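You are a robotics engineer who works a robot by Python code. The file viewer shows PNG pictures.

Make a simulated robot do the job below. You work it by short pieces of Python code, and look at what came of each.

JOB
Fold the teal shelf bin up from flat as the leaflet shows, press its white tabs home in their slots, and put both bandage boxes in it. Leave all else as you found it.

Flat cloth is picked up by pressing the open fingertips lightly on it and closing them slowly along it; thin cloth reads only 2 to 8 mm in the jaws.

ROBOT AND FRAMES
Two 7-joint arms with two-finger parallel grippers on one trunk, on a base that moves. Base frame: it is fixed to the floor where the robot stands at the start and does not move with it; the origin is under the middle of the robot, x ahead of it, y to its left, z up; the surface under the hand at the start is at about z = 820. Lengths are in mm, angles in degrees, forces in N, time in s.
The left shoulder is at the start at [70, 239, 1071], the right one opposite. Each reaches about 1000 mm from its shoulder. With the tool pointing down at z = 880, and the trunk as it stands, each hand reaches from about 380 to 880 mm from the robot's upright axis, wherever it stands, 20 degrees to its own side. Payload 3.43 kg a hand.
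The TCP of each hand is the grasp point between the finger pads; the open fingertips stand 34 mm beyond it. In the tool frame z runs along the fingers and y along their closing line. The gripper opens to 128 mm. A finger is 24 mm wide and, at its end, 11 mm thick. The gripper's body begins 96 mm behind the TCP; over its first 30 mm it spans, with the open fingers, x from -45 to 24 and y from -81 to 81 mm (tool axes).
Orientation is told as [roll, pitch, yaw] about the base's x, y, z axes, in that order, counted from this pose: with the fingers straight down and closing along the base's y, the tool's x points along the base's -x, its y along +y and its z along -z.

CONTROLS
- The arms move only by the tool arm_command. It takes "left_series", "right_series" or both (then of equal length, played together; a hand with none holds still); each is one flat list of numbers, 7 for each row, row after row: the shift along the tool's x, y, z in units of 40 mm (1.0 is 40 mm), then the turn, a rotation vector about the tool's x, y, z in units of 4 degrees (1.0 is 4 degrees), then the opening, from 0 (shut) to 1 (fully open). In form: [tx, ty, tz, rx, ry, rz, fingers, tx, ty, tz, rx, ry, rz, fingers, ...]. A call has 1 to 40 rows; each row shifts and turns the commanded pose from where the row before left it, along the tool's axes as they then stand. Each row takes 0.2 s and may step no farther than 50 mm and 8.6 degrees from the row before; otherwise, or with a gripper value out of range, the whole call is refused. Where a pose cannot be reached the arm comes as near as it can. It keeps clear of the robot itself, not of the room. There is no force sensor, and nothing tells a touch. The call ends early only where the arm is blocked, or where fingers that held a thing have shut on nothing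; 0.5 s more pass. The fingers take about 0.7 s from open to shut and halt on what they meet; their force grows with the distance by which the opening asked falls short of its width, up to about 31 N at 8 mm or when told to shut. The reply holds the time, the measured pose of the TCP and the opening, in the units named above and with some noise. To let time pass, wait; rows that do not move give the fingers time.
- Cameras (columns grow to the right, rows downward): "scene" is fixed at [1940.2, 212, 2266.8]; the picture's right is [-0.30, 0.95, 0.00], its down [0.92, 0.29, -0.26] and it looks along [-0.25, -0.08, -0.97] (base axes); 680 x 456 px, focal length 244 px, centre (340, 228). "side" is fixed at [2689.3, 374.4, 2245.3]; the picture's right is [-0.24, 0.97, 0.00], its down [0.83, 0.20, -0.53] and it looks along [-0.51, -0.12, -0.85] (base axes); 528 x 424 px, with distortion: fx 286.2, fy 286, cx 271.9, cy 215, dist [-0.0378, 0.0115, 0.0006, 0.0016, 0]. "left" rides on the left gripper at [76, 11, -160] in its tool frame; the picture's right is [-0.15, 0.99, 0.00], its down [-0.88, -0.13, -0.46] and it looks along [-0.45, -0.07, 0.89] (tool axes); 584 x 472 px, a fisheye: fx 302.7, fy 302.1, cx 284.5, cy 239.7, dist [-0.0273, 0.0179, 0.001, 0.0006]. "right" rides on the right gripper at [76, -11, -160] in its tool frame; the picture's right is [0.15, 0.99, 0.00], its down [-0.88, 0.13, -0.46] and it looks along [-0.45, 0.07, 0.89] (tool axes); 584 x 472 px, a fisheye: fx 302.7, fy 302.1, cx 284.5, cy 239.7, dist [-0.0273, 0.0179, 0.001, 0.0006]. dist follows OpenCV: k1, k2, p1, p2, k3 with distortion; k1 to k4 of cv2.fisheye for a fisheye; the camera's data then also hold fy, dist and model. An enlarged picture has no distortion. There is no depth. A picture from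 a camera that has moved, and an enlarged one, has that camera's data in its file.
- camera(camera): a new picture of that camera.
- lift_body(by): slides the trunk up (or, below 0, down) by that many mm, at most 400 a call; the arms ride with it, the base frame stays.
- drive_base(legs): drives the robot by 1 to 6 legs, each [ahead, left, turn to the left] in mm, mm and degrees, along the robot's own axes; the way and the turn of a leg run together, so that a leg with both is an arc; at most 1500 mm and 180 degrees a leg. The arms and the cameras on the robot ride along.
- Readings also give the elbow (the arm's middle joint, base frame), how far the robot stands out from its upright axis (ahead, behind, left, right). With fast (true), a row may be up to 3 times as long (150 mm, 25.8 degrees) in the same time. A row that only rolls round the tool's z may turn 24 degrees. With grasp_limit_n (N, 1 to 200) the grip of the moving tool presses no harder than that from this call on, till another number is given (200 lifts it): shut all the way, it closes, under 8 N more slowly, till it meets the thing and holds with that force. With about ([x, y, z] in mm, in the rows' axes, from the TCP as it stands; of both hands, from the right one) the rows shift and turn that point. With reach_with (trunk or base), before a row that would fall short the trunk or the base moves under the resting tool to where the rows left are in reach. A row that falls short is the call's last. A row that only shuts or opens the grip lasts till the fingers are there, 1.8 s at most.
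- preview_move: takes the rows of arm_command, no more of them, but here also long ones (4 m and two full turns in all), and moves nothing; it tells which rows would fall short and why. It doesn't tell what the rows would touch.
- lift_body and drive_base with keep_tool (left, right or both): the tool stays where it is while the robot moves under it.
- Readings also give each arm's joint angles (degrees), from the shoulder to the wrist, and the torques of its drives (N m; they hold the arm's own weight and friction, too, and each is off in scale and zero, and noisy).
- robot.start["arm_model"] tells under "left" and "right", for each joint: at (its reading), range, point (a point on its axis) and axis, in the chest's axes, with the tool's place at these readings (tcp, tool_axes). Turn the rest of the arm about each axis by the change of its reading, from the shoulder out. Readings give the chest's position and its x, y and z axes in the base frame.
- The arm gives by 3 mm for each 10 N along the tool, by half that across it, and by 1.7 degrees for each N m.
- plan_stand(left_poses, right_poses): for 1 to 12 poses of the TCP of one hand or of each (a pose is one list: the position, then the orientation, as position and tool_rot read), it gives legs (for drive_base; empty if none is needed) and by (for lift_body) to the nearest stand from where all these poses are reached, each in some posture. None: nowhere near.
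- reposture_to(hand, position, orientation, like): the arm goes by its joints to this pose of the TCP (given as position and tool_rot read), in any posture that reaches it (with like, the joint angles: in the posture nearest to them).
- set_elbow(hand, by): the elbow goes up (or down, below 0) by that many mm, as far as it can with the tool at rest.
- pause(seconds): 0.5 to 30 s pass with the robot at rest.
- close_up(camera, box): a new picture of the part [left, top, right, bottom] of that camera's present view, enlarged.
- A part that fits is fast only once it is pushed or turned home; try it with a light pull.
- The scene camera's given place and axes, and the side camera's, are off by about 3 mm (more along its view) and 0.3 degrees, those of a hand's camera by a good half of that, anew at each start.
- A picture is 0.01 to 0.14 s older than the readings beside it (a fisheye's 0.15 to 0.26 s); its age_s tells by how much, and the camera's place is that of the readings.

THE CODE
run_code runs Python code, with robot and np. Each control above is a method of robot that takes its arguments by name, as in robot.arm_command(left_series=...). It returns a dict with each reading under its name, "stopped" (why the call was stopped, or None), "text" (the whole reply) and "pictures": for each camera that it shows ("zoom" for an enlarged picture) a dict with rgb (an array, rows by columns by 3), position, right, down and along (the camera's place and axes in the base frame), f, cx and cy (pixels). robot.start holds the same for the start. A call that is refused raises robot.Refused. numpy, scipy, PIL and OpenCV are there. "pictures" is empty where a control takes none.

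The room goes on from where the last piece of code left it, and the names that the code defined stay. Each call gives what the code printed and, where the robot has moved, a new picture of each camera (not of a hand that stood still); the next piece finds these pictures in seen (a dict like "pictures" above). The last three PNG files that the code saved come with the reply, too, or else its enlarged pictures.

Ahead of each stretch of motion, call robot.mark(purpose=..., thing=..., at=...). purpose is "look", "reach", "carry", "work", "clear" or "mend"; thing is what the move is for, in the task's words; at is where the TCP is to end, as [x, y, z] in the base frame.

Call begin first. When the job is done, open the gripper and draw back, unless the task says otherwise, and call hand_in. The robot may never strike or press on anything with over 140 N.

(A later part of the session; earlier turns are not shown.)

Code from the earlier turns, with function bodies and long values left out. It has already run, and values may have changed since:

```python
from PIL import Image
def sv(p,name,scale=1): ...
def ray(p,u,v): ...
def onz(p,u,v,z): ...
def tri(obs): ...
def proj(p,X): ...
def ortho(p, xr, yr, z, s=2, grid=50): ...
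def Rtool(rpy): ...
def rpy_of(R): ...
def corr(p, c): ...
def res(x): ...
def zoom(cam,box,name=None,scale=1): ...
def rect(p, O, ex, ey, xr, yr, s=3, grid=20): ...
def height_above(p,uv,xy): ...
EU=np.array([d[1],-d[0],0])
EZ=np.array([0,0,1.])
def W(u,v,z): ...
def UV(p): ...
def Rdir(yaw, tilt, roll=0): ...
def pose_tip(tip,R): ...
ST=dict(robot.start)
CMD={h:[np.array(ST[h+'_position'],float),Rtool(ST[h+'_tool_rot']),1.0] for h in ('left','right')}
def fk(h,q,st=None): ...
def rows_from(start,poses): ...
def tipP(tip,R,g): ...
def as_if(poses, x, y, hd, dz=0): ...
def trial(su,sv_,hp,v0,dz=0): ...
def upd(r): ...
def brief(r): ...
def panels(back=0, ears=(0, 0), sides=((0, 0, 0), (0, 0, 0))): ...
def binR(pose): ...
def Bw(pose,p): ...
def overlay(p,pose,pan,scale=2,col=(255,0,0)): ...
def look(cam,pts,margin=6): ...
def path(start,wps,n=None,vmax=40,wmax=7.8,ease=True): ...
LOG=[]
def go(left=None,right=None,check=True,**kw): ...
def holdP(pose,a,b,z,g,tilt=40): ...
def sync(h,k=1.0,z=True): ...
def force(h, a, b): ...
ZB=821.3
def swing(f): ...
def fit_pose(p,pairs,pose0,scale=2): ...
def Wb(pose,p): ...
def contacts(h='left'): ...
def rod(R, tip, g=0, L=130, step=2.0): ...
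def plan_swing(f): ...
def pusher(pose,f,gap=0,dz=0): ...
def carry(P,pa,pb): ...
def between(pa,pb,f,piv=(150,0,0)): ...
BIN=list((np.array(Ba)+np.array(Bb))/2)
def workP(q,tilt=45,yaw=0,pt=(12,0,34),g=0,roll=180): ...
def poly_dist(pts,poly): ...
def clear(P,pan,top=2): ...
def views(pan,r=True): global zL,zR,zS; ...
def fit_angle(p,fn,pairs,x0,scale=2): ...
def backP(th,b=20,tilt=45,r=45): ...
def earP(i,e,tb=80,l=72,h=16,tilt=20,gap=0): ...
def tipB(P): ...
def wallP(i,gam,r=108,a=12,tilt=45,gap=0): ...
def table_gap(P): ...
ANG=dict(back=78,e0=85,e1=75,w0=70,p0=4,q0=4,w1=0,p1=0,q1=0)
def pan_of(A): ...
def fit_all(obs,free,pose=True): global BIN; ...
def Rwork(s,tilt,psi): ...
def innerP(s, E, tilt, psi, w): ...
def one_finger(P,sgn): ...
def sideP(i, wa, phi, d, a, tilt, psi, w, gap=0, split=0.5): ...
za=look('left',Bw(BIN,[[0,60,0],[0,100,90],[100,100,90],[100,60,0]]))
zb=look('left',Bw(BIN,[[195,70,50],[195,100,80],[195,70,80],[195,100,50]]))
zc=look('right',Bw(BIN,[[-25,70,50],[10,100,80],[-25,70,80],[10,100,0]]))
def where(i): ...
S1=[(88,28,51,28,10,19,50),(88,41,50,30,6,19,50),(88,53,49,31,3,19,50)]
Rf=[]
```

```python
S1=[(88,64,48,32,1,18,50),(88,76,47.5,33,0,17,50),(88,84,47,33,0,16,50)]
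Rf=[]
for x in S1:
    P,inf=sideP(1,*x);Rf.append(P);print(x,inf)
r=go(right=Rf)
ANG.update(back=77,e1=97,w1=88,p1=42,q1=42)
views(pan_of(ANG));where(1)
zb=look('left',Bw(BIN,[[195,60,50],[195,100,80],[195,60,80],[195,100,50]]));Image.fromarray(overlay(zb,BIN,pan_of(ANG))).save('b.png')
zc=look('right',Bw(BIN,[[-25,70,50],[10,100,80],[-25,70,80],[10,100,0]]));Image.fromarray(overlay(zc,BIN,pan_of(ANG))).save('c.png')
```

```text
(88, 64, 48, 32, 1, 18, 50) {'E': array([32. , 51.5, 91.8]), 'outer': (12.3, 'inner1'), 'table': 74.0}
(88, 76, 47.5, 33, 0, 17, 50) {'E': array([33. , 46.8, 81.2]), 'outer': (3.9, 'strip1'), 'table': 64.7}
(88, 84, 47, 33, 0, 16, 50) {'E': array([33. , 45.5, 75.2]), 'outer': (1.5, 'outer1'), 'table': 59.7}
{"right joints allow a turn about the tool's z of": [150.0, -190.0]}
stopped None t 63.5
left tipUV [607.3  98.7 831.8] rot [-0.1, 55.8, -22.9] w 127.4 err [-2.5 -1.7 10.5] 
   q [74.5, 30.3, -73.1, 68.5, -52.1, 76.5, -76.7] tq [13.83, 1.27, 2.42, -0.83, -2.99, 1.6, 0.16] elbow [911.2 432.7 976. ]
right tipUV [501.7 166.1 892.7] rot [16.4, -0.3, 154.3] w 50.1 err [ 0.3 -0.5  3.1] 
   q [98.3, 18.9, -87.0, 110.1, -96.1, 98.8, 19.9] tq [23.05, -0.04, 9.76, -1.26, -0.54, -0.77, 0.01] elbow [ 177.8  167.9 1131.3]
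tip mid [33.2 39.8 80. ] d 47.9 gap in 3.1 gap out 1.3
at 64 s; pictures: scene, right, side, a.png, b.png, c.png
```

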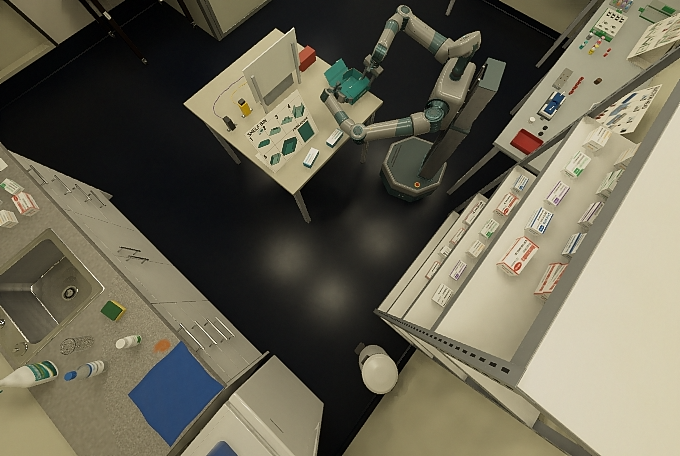

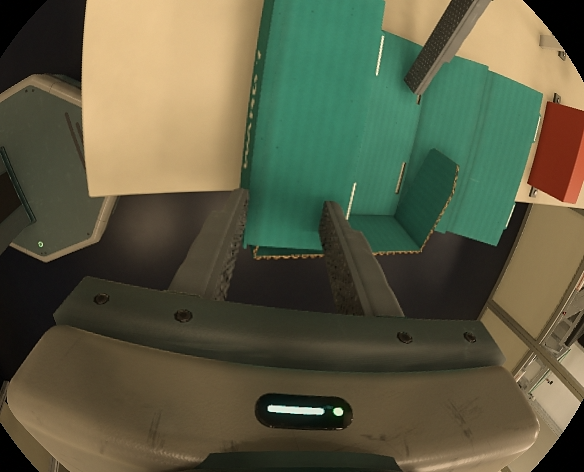

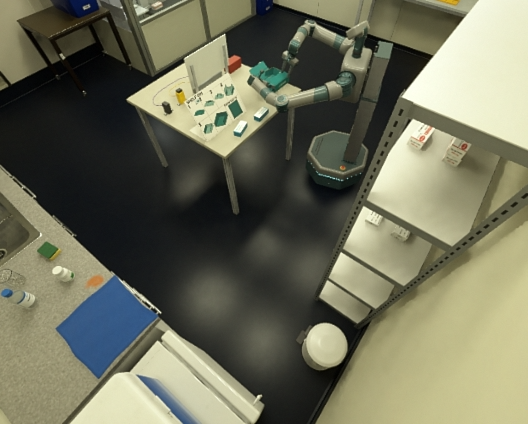

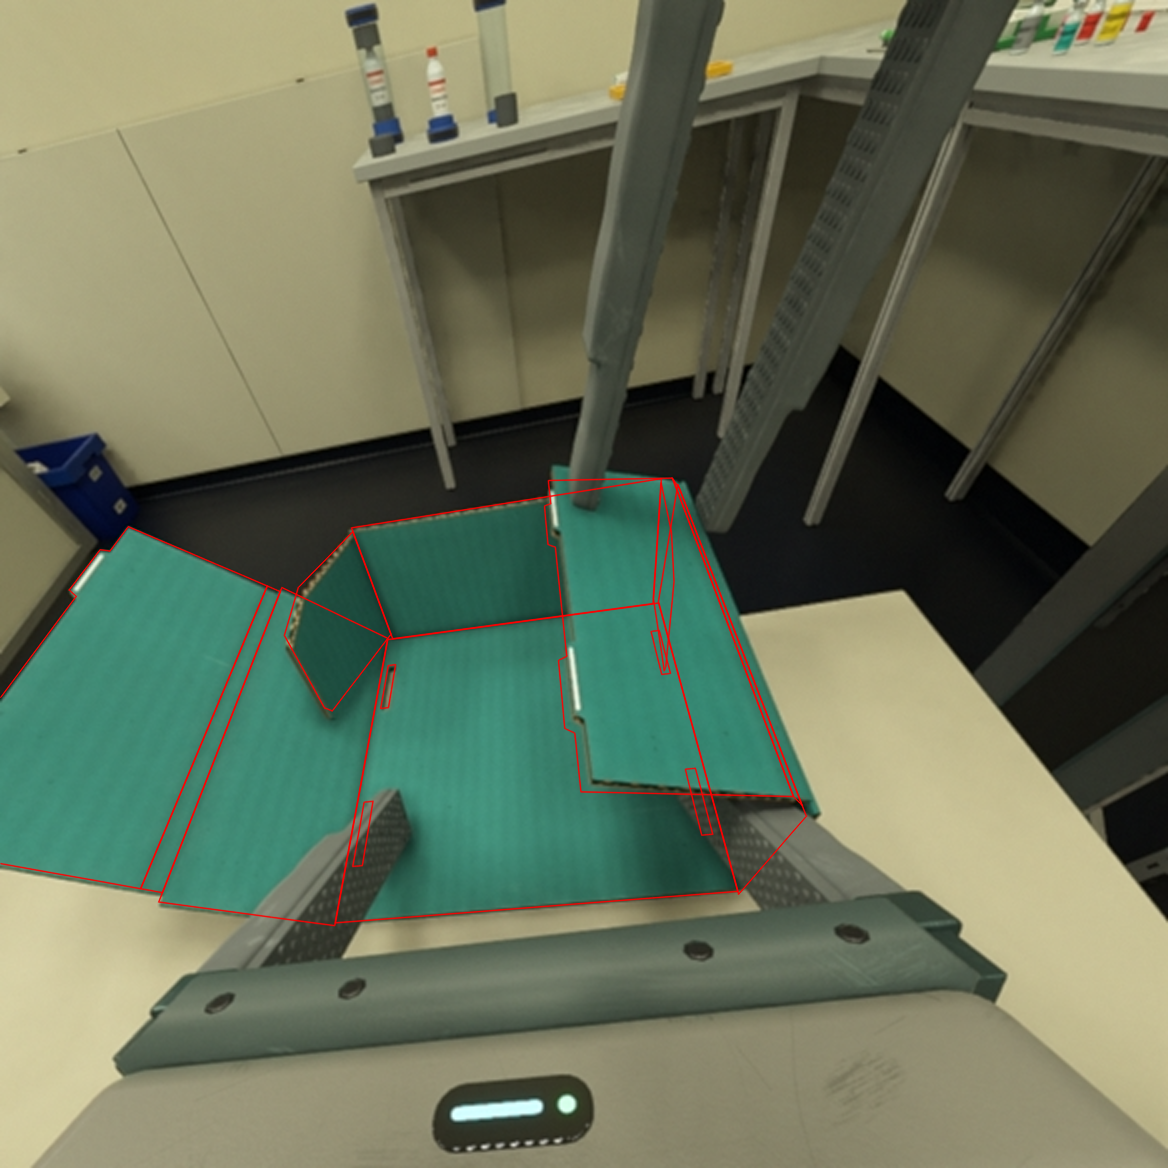

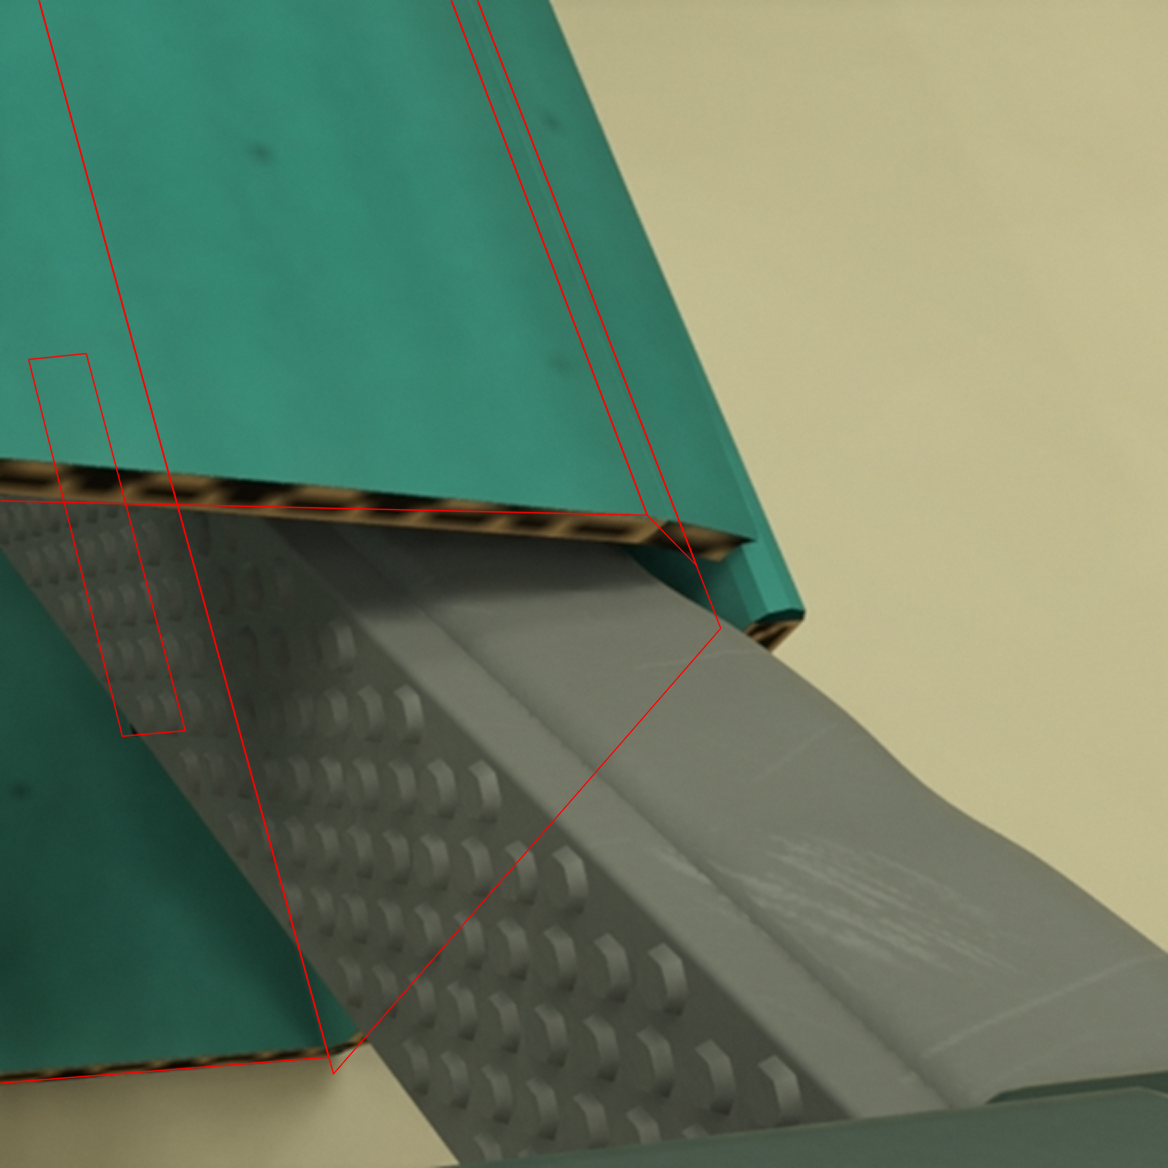

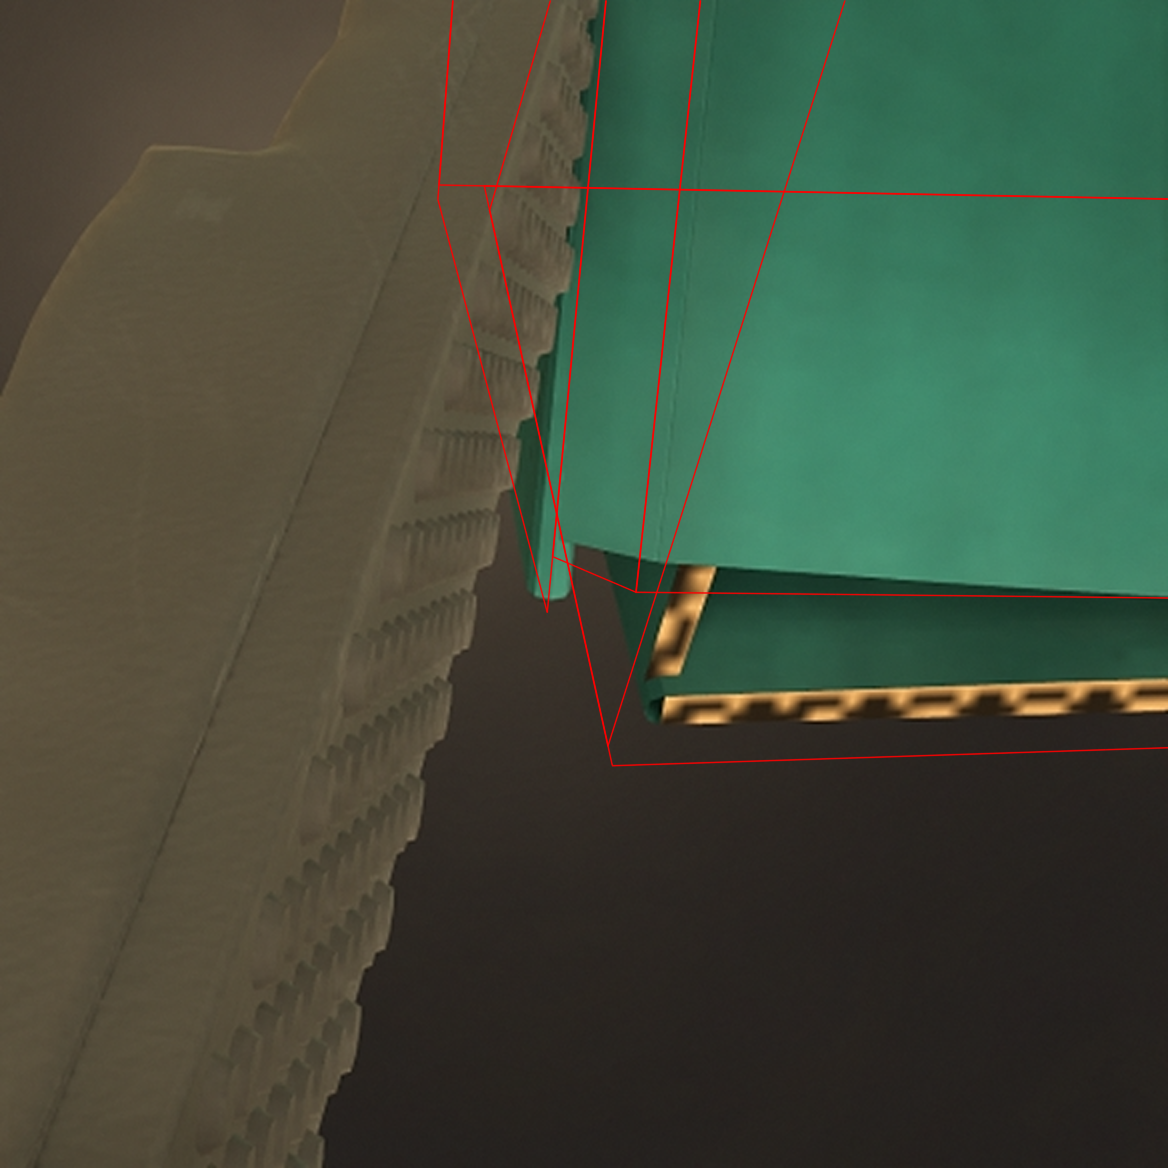

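```python
hy=[BIN[0],BIN[1],ZB,BIN[3]]
c0=Wb(BIN,CMD['left'][0]+CMD['left'][1]@np.array([-12,0,34.]));print(c0)
up1=[CMD['left'][0]+9*EZ,CMD['left'][1],1];up2=[CMD['left'][0]+14*EZ+3*EU,CMD['left'][1],1]
g4=56/128
Lp=[up1,up2,holdP(BIN,158,-4,826,0.8,55),holdP(BIN,157,-24,826.5,0.56,55),holdP(BIN,156,-41,826.5,g4,55),holdP(BIN,155,-45,826,g4,55),holdP(BIN,155,-45,823,g4,55),holdP(BIN,155,-45,818,g4,55),holdP(BIN,155,-45,815,g4,55)]
robot.mark(purpose='reach',thing='base of the teal shelf bin (hold it clear of the rolling panel)',at=[float(x) for x in Lp[-1][0]])
r=go(left=Lp)
print([Wb(BIN,c) for c in contacts()])
ANG.update(back=78,e1=97,w1=86,p1=53,q1=29)
views(pan_of(ANG))
```

```text
[151.1   8.6  -9.8]
{"left joints allow a turn about the tool's z of": [90.0, -280.0]}
stopped None t 65.8
left tipUV [610.2  48.1 832.3] rot [-0.2, 55.9, -25.6] w 56.7 err [-1.   1.1  7.5] 
   q [77.4, 19.8, -72.6, 46.8, -51.9, 86.1, -86.2] tq [20.44, -1.17, 4.3, -1.56, -2.09, -0.01, 0.27] elbow [848.4 376.7 989.1]
right tipUV [502.7 166.6 892.9] rot [16.4, -0.1, 154.5] w 50.4 err [ 1.4 -0.   3.3] 
   q [98.3, 19.0, -86.9, 110.2, -96.3, 98.5, 19.8] tq [22.66, 0.3, 8.86, -0.91, 0.03, 0.15, 0.06] elbow [ 177.3  165.5 1132.7]
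[array([153.7, -77.8,   1.2]), array([153.8, -10.1,   1. ])]
at 66 s; pictures: scene, left, side, a.png, b.png, c.png
```

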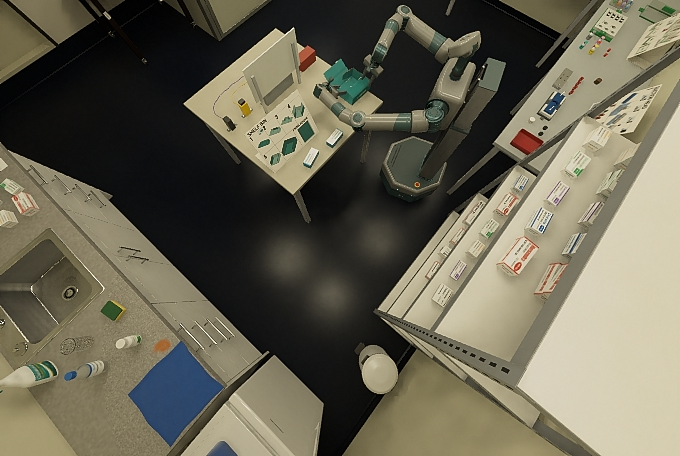

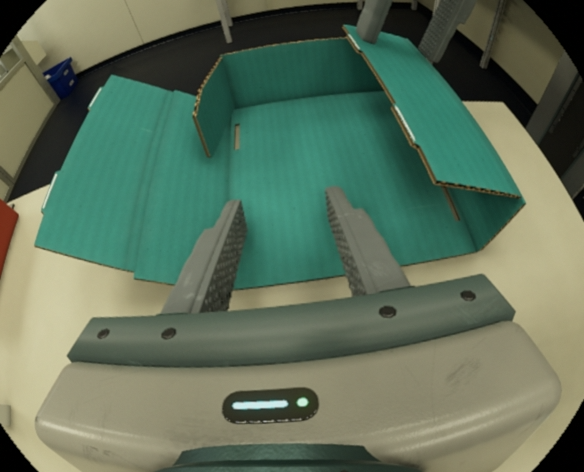

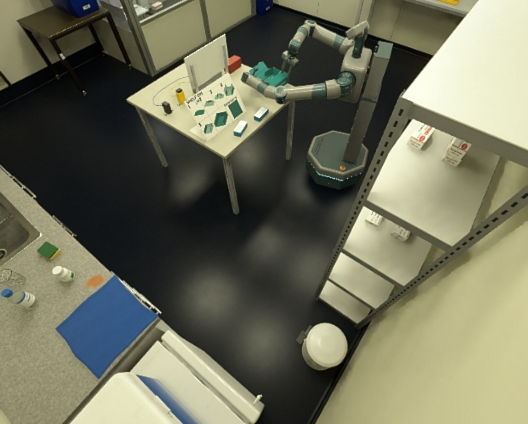

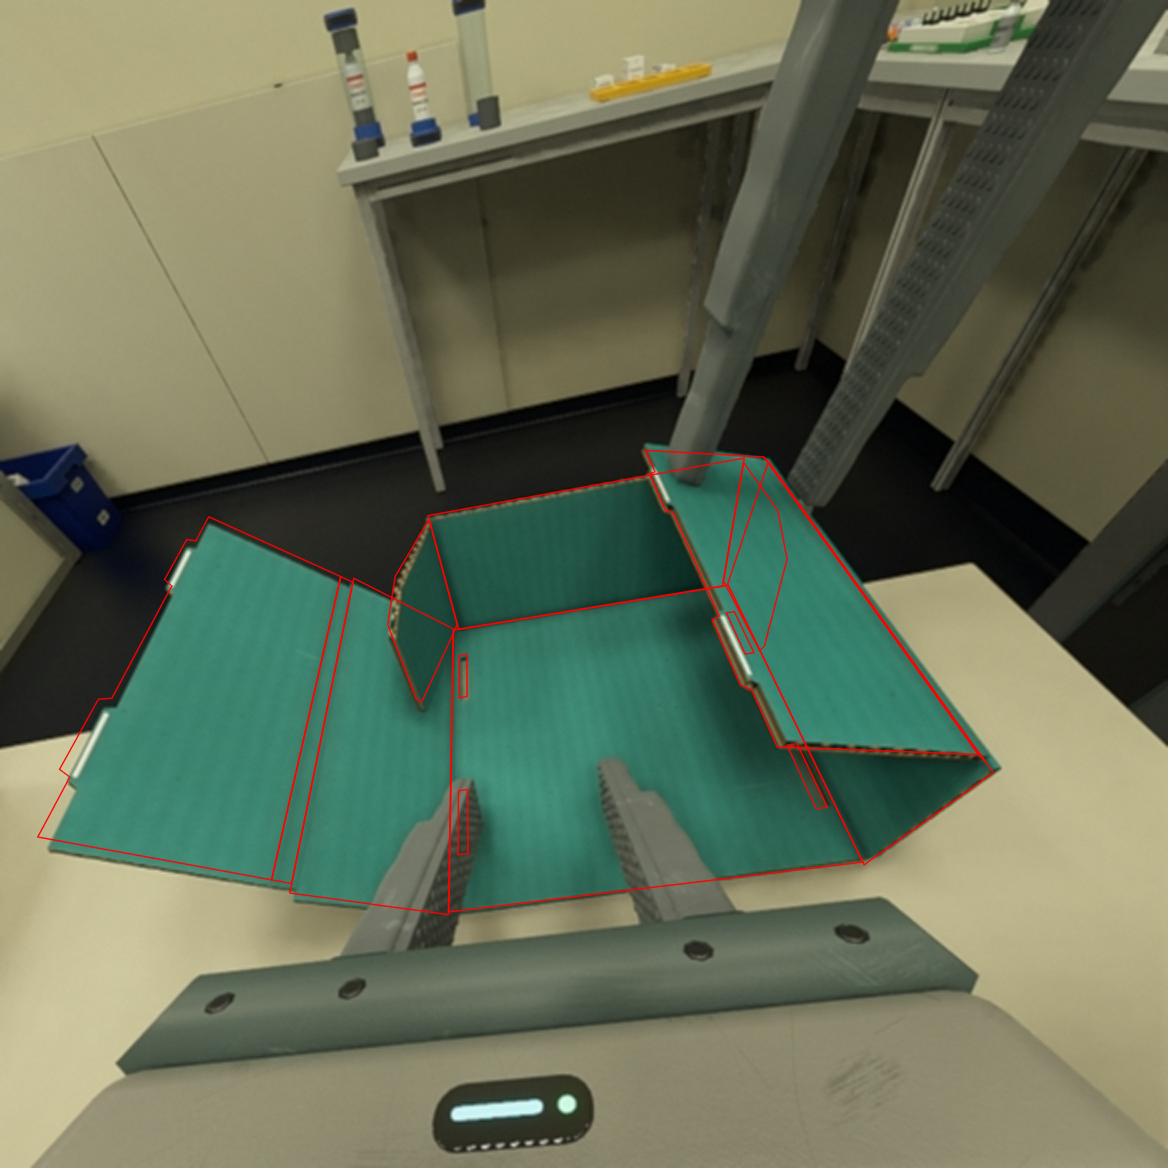

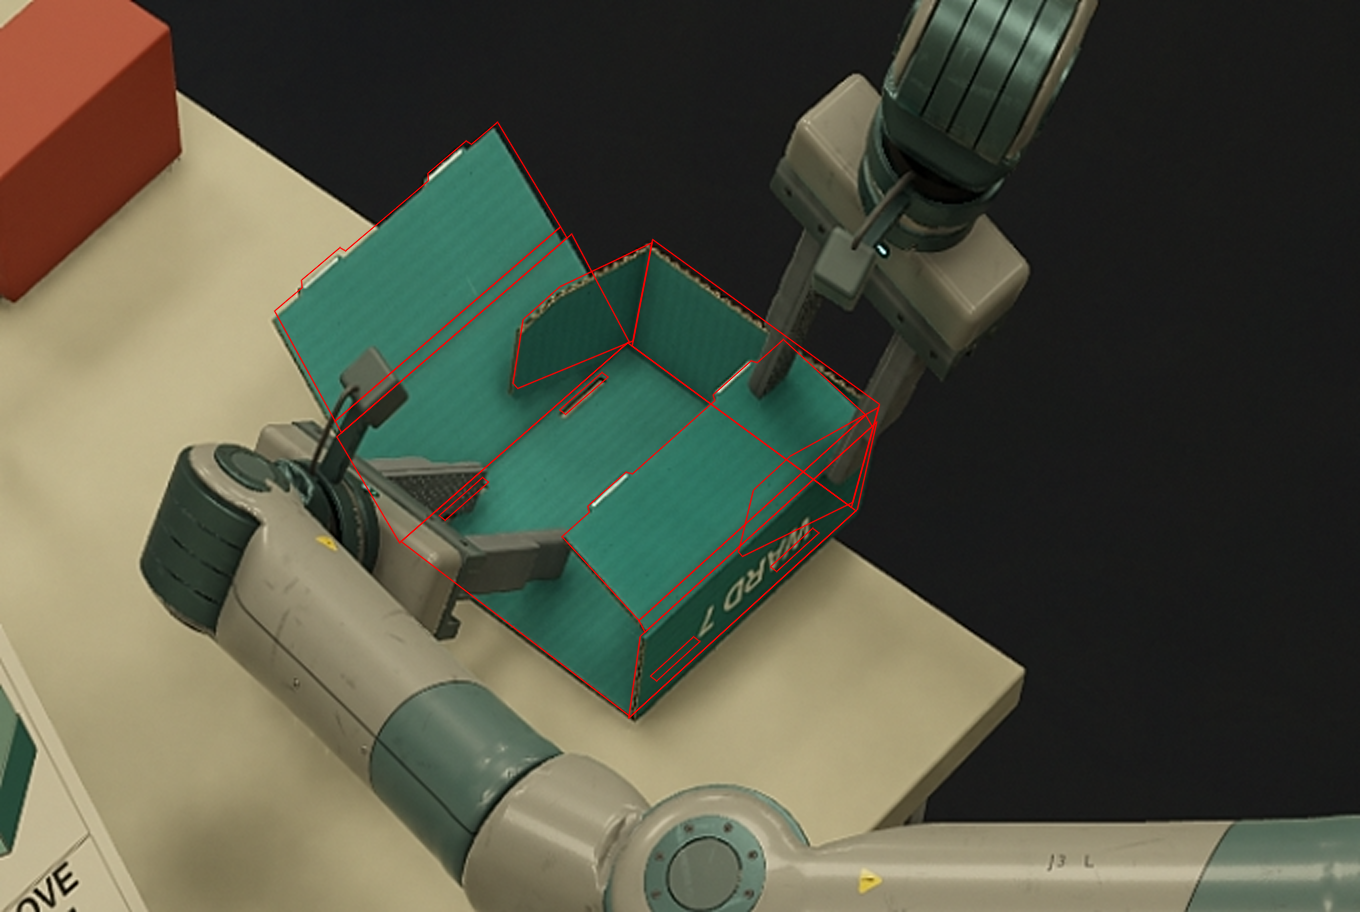

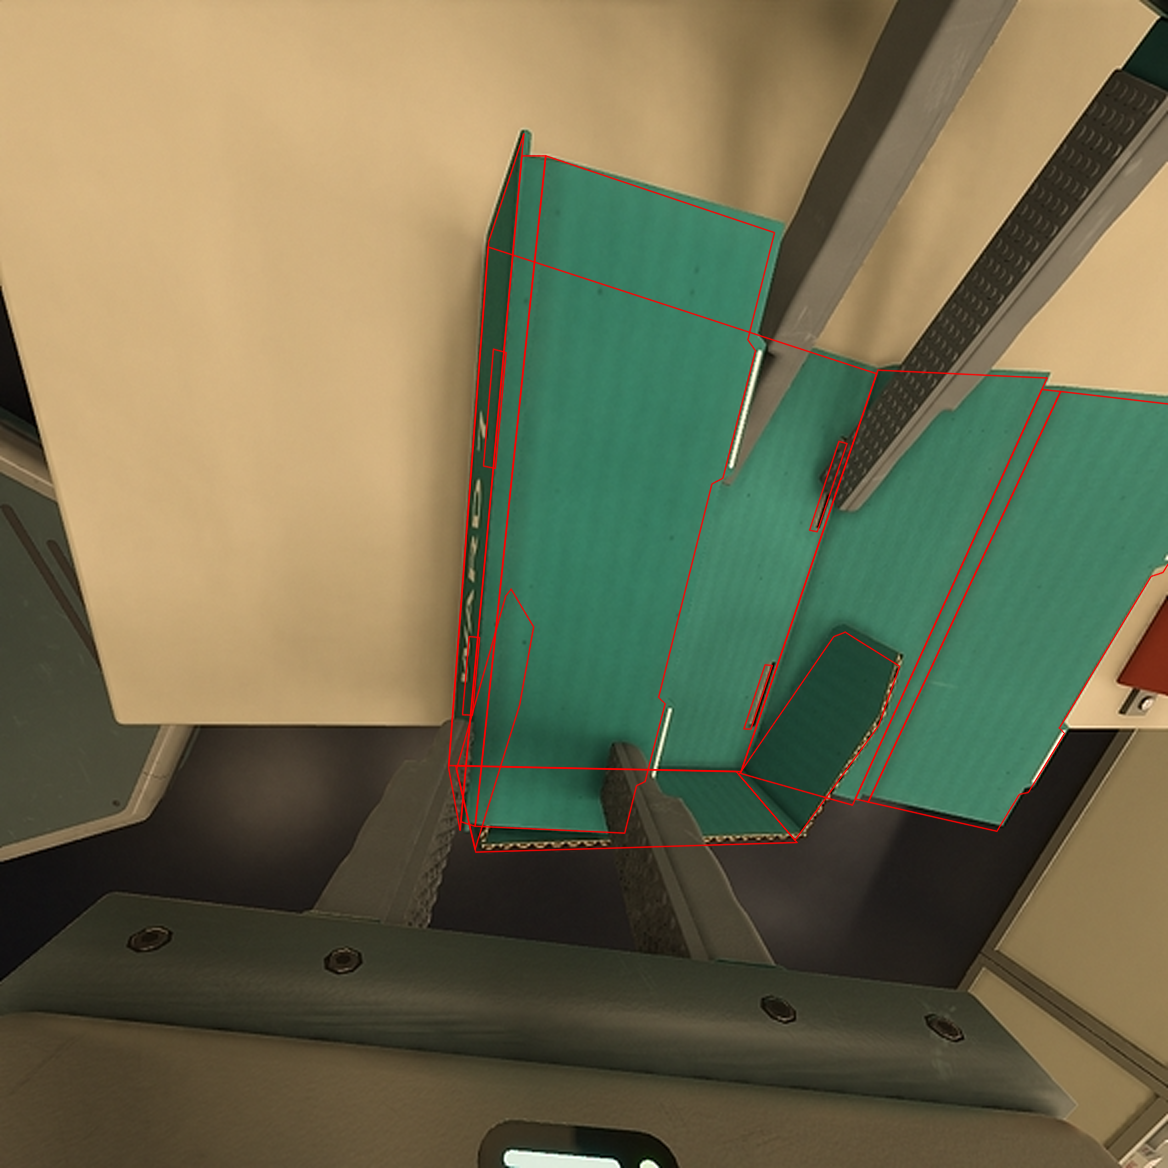

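```python
def tuckP(i,phi,psi,wa=89,d=43,a=34,split=None,squeeze=0.):
    s=(-1,1)[i];split=split or float(np.interp(phi,[90,180],[0.62,0.5]))
    A=dict(ANG);A['w%d'%i]=wa;A['p%d'%i]=phi*split;A['q%d'%i]=phi*(1-split);pan=pan_of(A)
    g=np.radians(wa+phi);D=np.array([0,s*np.cos(g),np.sin(g)]);n=np.array([0,s*np.sin(g),-np.cos(g)])
    E=pan['inner%d'%i][0]+d*D+1.4*n;E[0]=a
    w=70.
    for _ in range(40):
        dd=poly_dist(one_finger(innerP(s,E,0,psi,w),-s),pan['outer%d'%i]);w-=dd
        if abs(dd)<0.03:break
    P=innerP(s,E,0,psi,w);P[2]=(w-squeeze)/128
    return P,dict(E=np.round(E,1),w=round(w,1))
for x in[(92,15),(102,13),(112,11),(120,9),(128,7),(135,5),(142,3),(149,1),(156,0),(163,0),(170,0),(176,0),(181,0)]: print(x,tuckP(1,*x)[1])
Rf=[tuckP(1,*x,squeeze=0.5)[0] for x in[(94,15),(106,12),(118,9),(127,7)]]
Rf[0][2]=50/128;Rf[1][2]=47/128
print([P[2]*128 for P in Rf])
robot.mark(purpose='work',thing='inner panel of the near side wall (roll it down over the ear)',at=[float(x) for x in tuckP(1,181,0)[0][0]])
r=go(right=Rf)
print(force('right',LOG[-2],LOG[-1]))
ANG.update(back=85,e1=93,w1=88,p1=70,q1=54)
views(pan_of(ANG));where(1)
zb=look('left',Bw(BIN,[[195,30,0],[195,100,80],[195,30,80],[195,100,0]]));Image.fromarray(overlay(zb,BIN,pan_of(ANG))).save('b.png')
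zc=look('right',Bw(BIN,[[-25,40,50],[10,100,80],[-25,40,80],[10,100,0]]));Image.fromarray(overlay(zc,BIN,pan_of(ANG))).save('c.png')
```

```text
(92, 15) {'E': array([34. , 41.1, 67.3]), 'w': np.float64(51.5)}
(102, 13) {'E': array([34. , 41.4, 59.4]), 'w': np.float64(50.7)}
(112, 11) {'E': array([34. , 43. , 51.7]), 'w': np.float64(48.6)}
(120, 9) {'E': array([34. , 45.2, 45.8]), 'w': np.float64(46.0)}
(128, 7) {'E': array([34. , 48.1, 40.3]), 'w': np.float64(42.7)}
(135, 5) {'E': array([34. , 51.3, 35.9]), 'w': np.float64(39.3)}
(142, 3) {'E': array([34. , 55. , 31.9]), 'w': np.float64(35.5)}
(149, 1) {'E': array([34. , 59.1, 28.5]), 'w': np.float64(31.3)}
(156, 0) {'E': array([34. , 63.6, 25.5]), 'w': np.float64(27.4)}
(163, 0) {'E': array([34. , 68.4, 23.2]), 'w': np.float64(22.6)}
(170, 0) {'E': array([34. , 73.4, 21.5]), 'w': np.float64(17.6)}
(176, 0) {'E': array([34. , 77.9, 20.5]), 'w': np.float64(13.1)}
(181, 0) {'E': array([34. , 81.6, 20. ]), 'w': np.float64(9.4)}
[50.0, 47.0, np.float64(46.1292675887636), np.float64(42.61370750387459)]
{"right joints allow a turn about the tool's z of": [160.0, -180.0]}
stopped None t 67.1
left tipUV [608.9  49.6 832.6] rot [-0.3, 55.9, -25.7] w 56.7 err [-2.4  2.5  7.8] 
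   q [77.3, 19.3, -72.7, 45.7, -52.0, 86.4, -86.8] tq [21.89, -1.49, 4.92, -1.08, -1.77, 0.1, 0.16] elbow [845.4 377.4 990.6]
right tipUV [504.1 169.3 886.1] rot [6.7, 0.2, 154.7] w 42.0 err [ 1.7  3.2 26.5] 
   q [95.7, 20.0, -84.5, 103.5, -89.6, 97.3, 12.8] tq [1.47, -0.58, -9.61, -0.19, -0.47, -1.31, 0.08] elbow [ 170.7  166.9 1115.1]
[-5.2  6.8 50.1]
tip mid [35.6 46.1 67.9] d 31.3 gap in 17.7 gap out 1.1
at 67 s; pictures: scene, right, side, a.png, b.png, c.png
```

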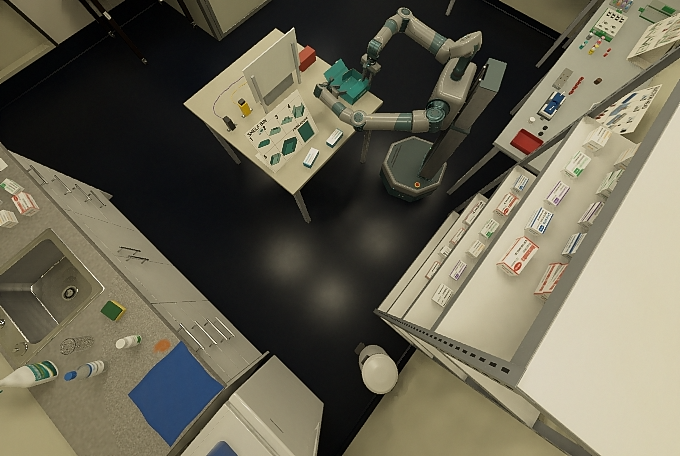

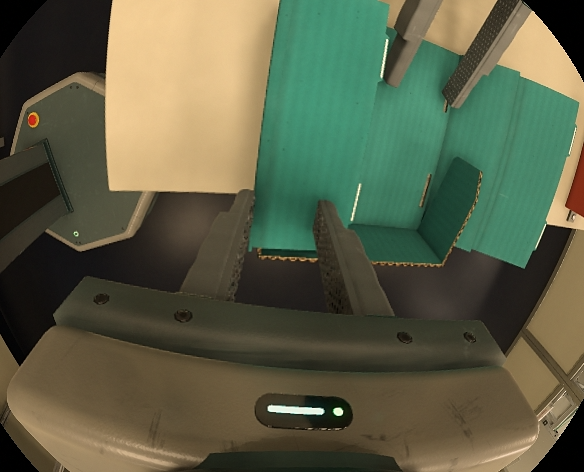

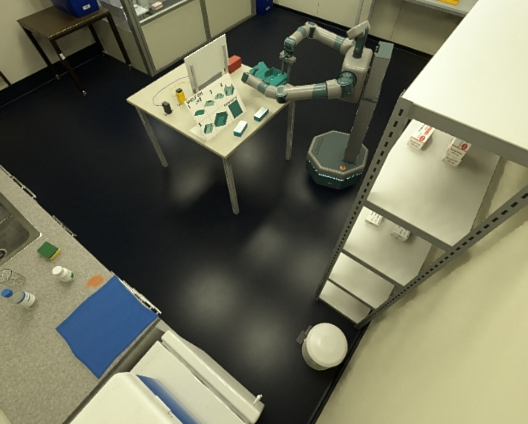

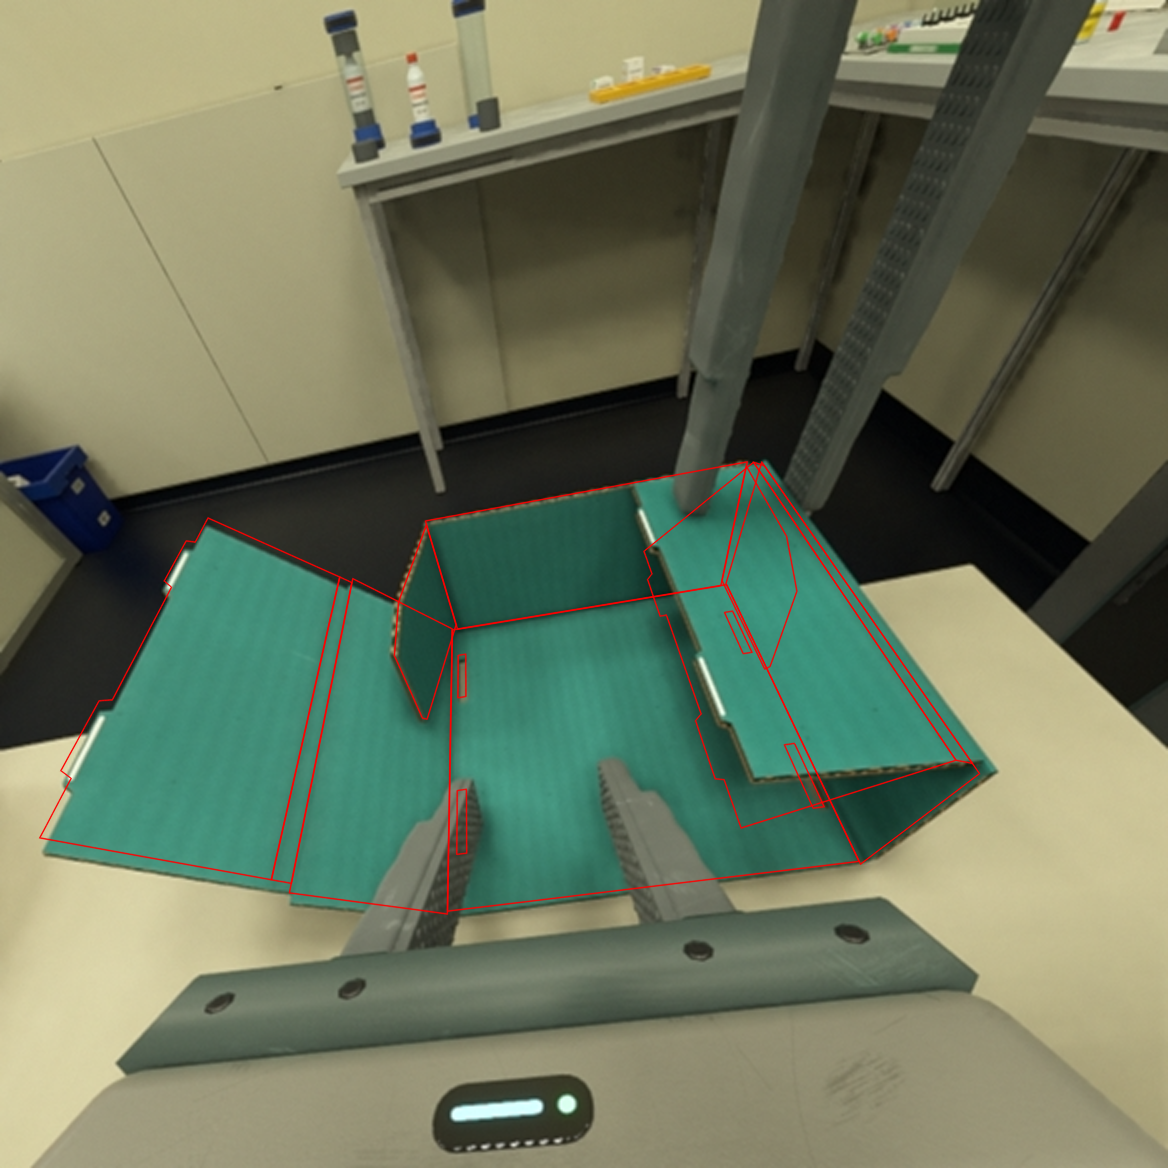

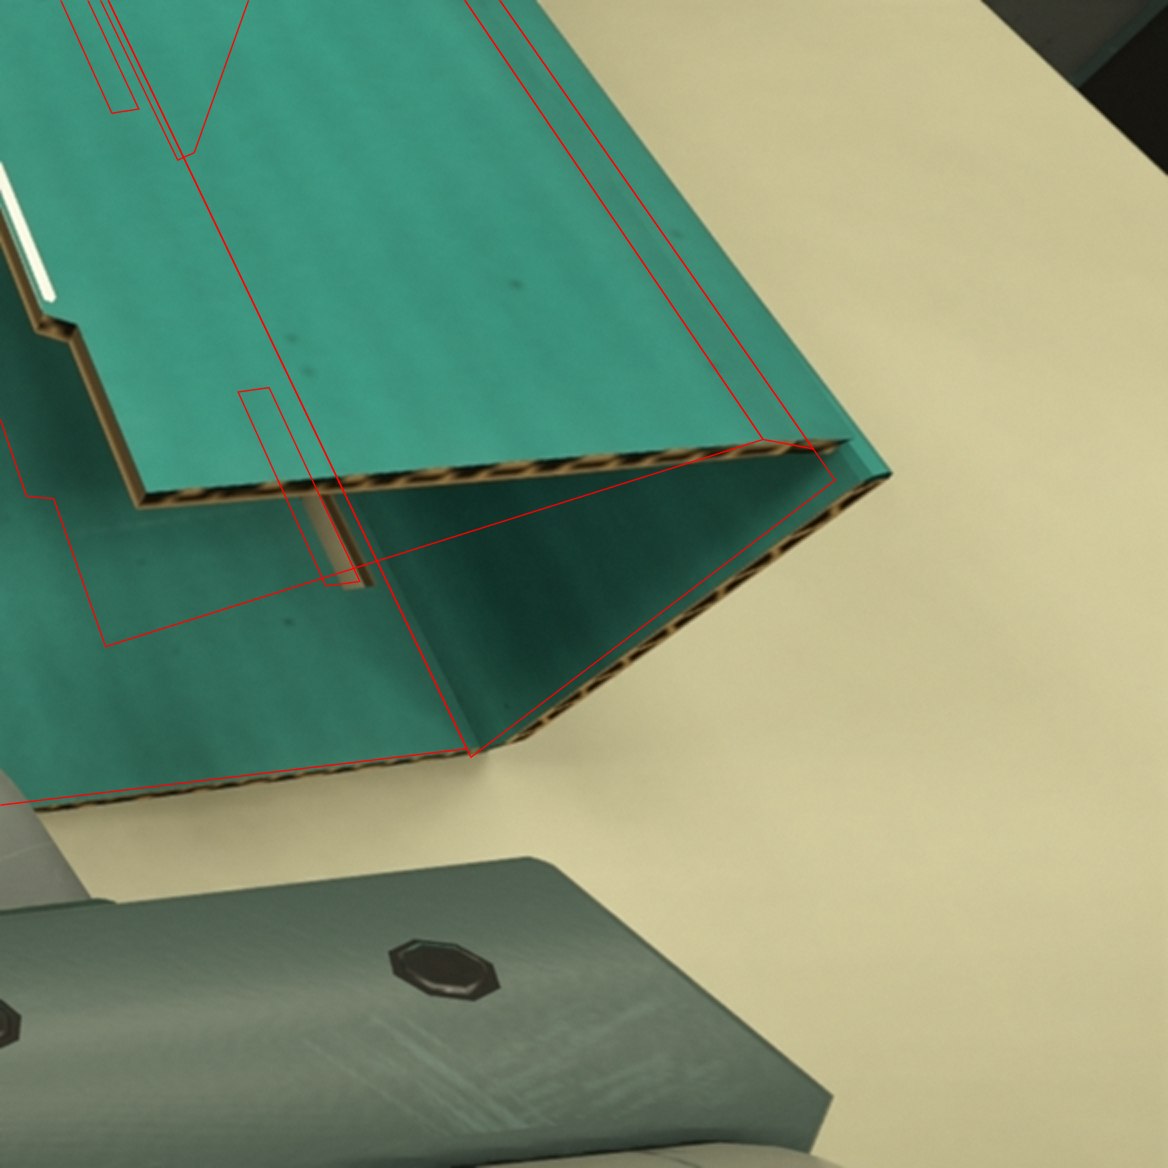

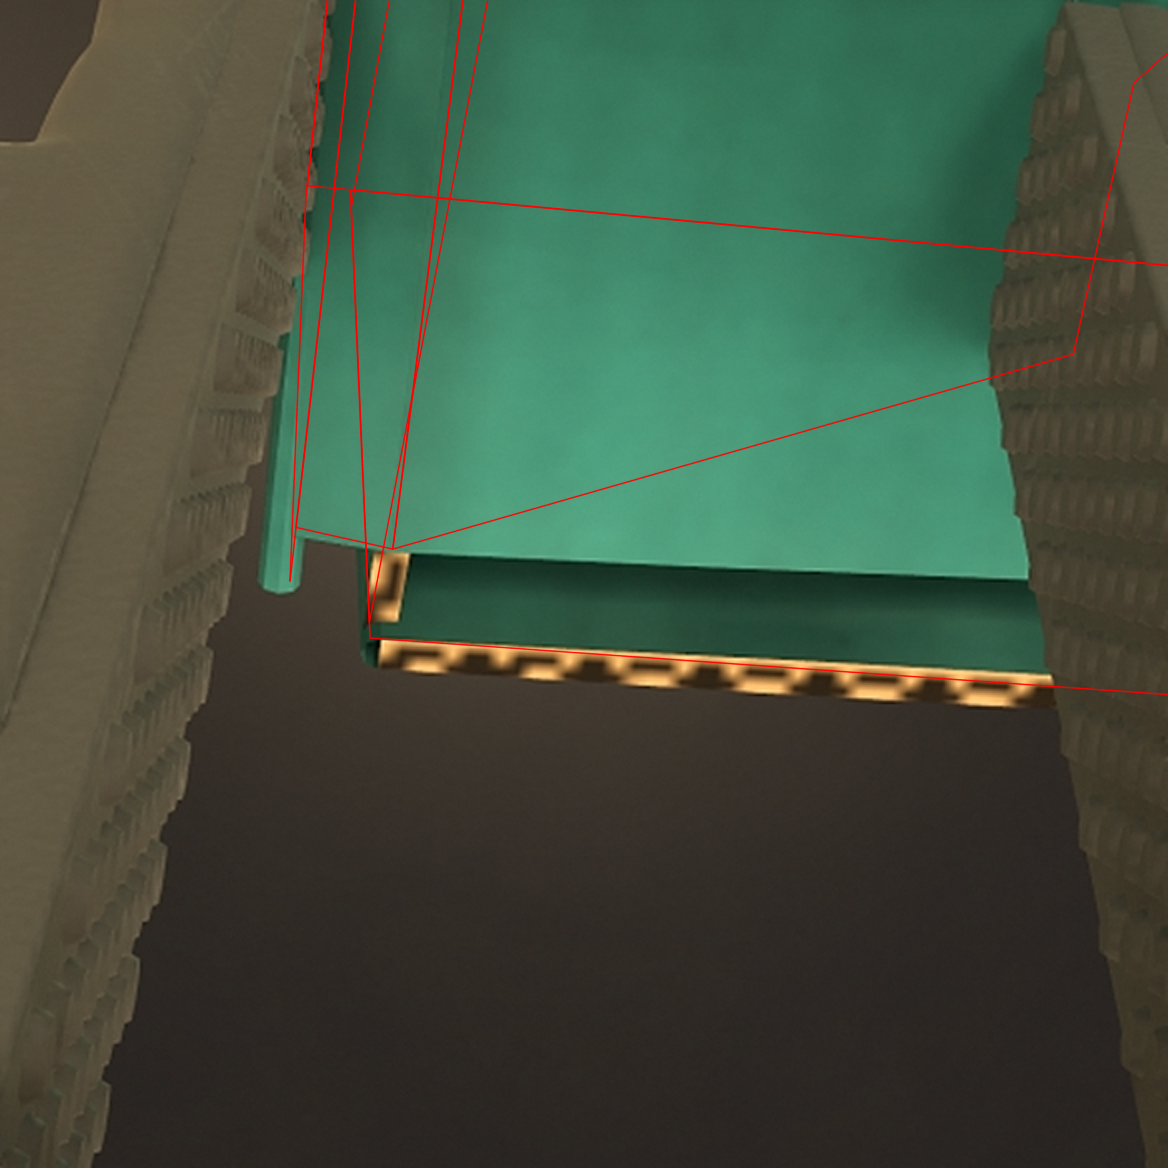

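```python
za=look('left',Bw(BIN,[[34,30,45],[34,115,85],[34,30,85],[34,115,45]]));sv(za,'a.png',2)
zb=look('scene',Bw(BIN,[[0,30,20],[80,115,20],[0,115,85],[80,30,85]]));sv(zb,'b.png',2)
zc=zoom('right',[215,160,295,240],'c.png',2)
p=np.array(ST['right_position']);R=Rtool(ST['right_tool_rot']);print('outer pad edge',Wb(BIN,p+R@np.array([0,-21,34.])),'inner pad edge',Wb(BIN,p+R@np.array([0,21,34.])))
```

```text
outer pad edge [35.5 93.2 62.4] inner pad edge [35.6 51.5 67.3]
at 67 s; pictures: a.png, b.png, c.png
```

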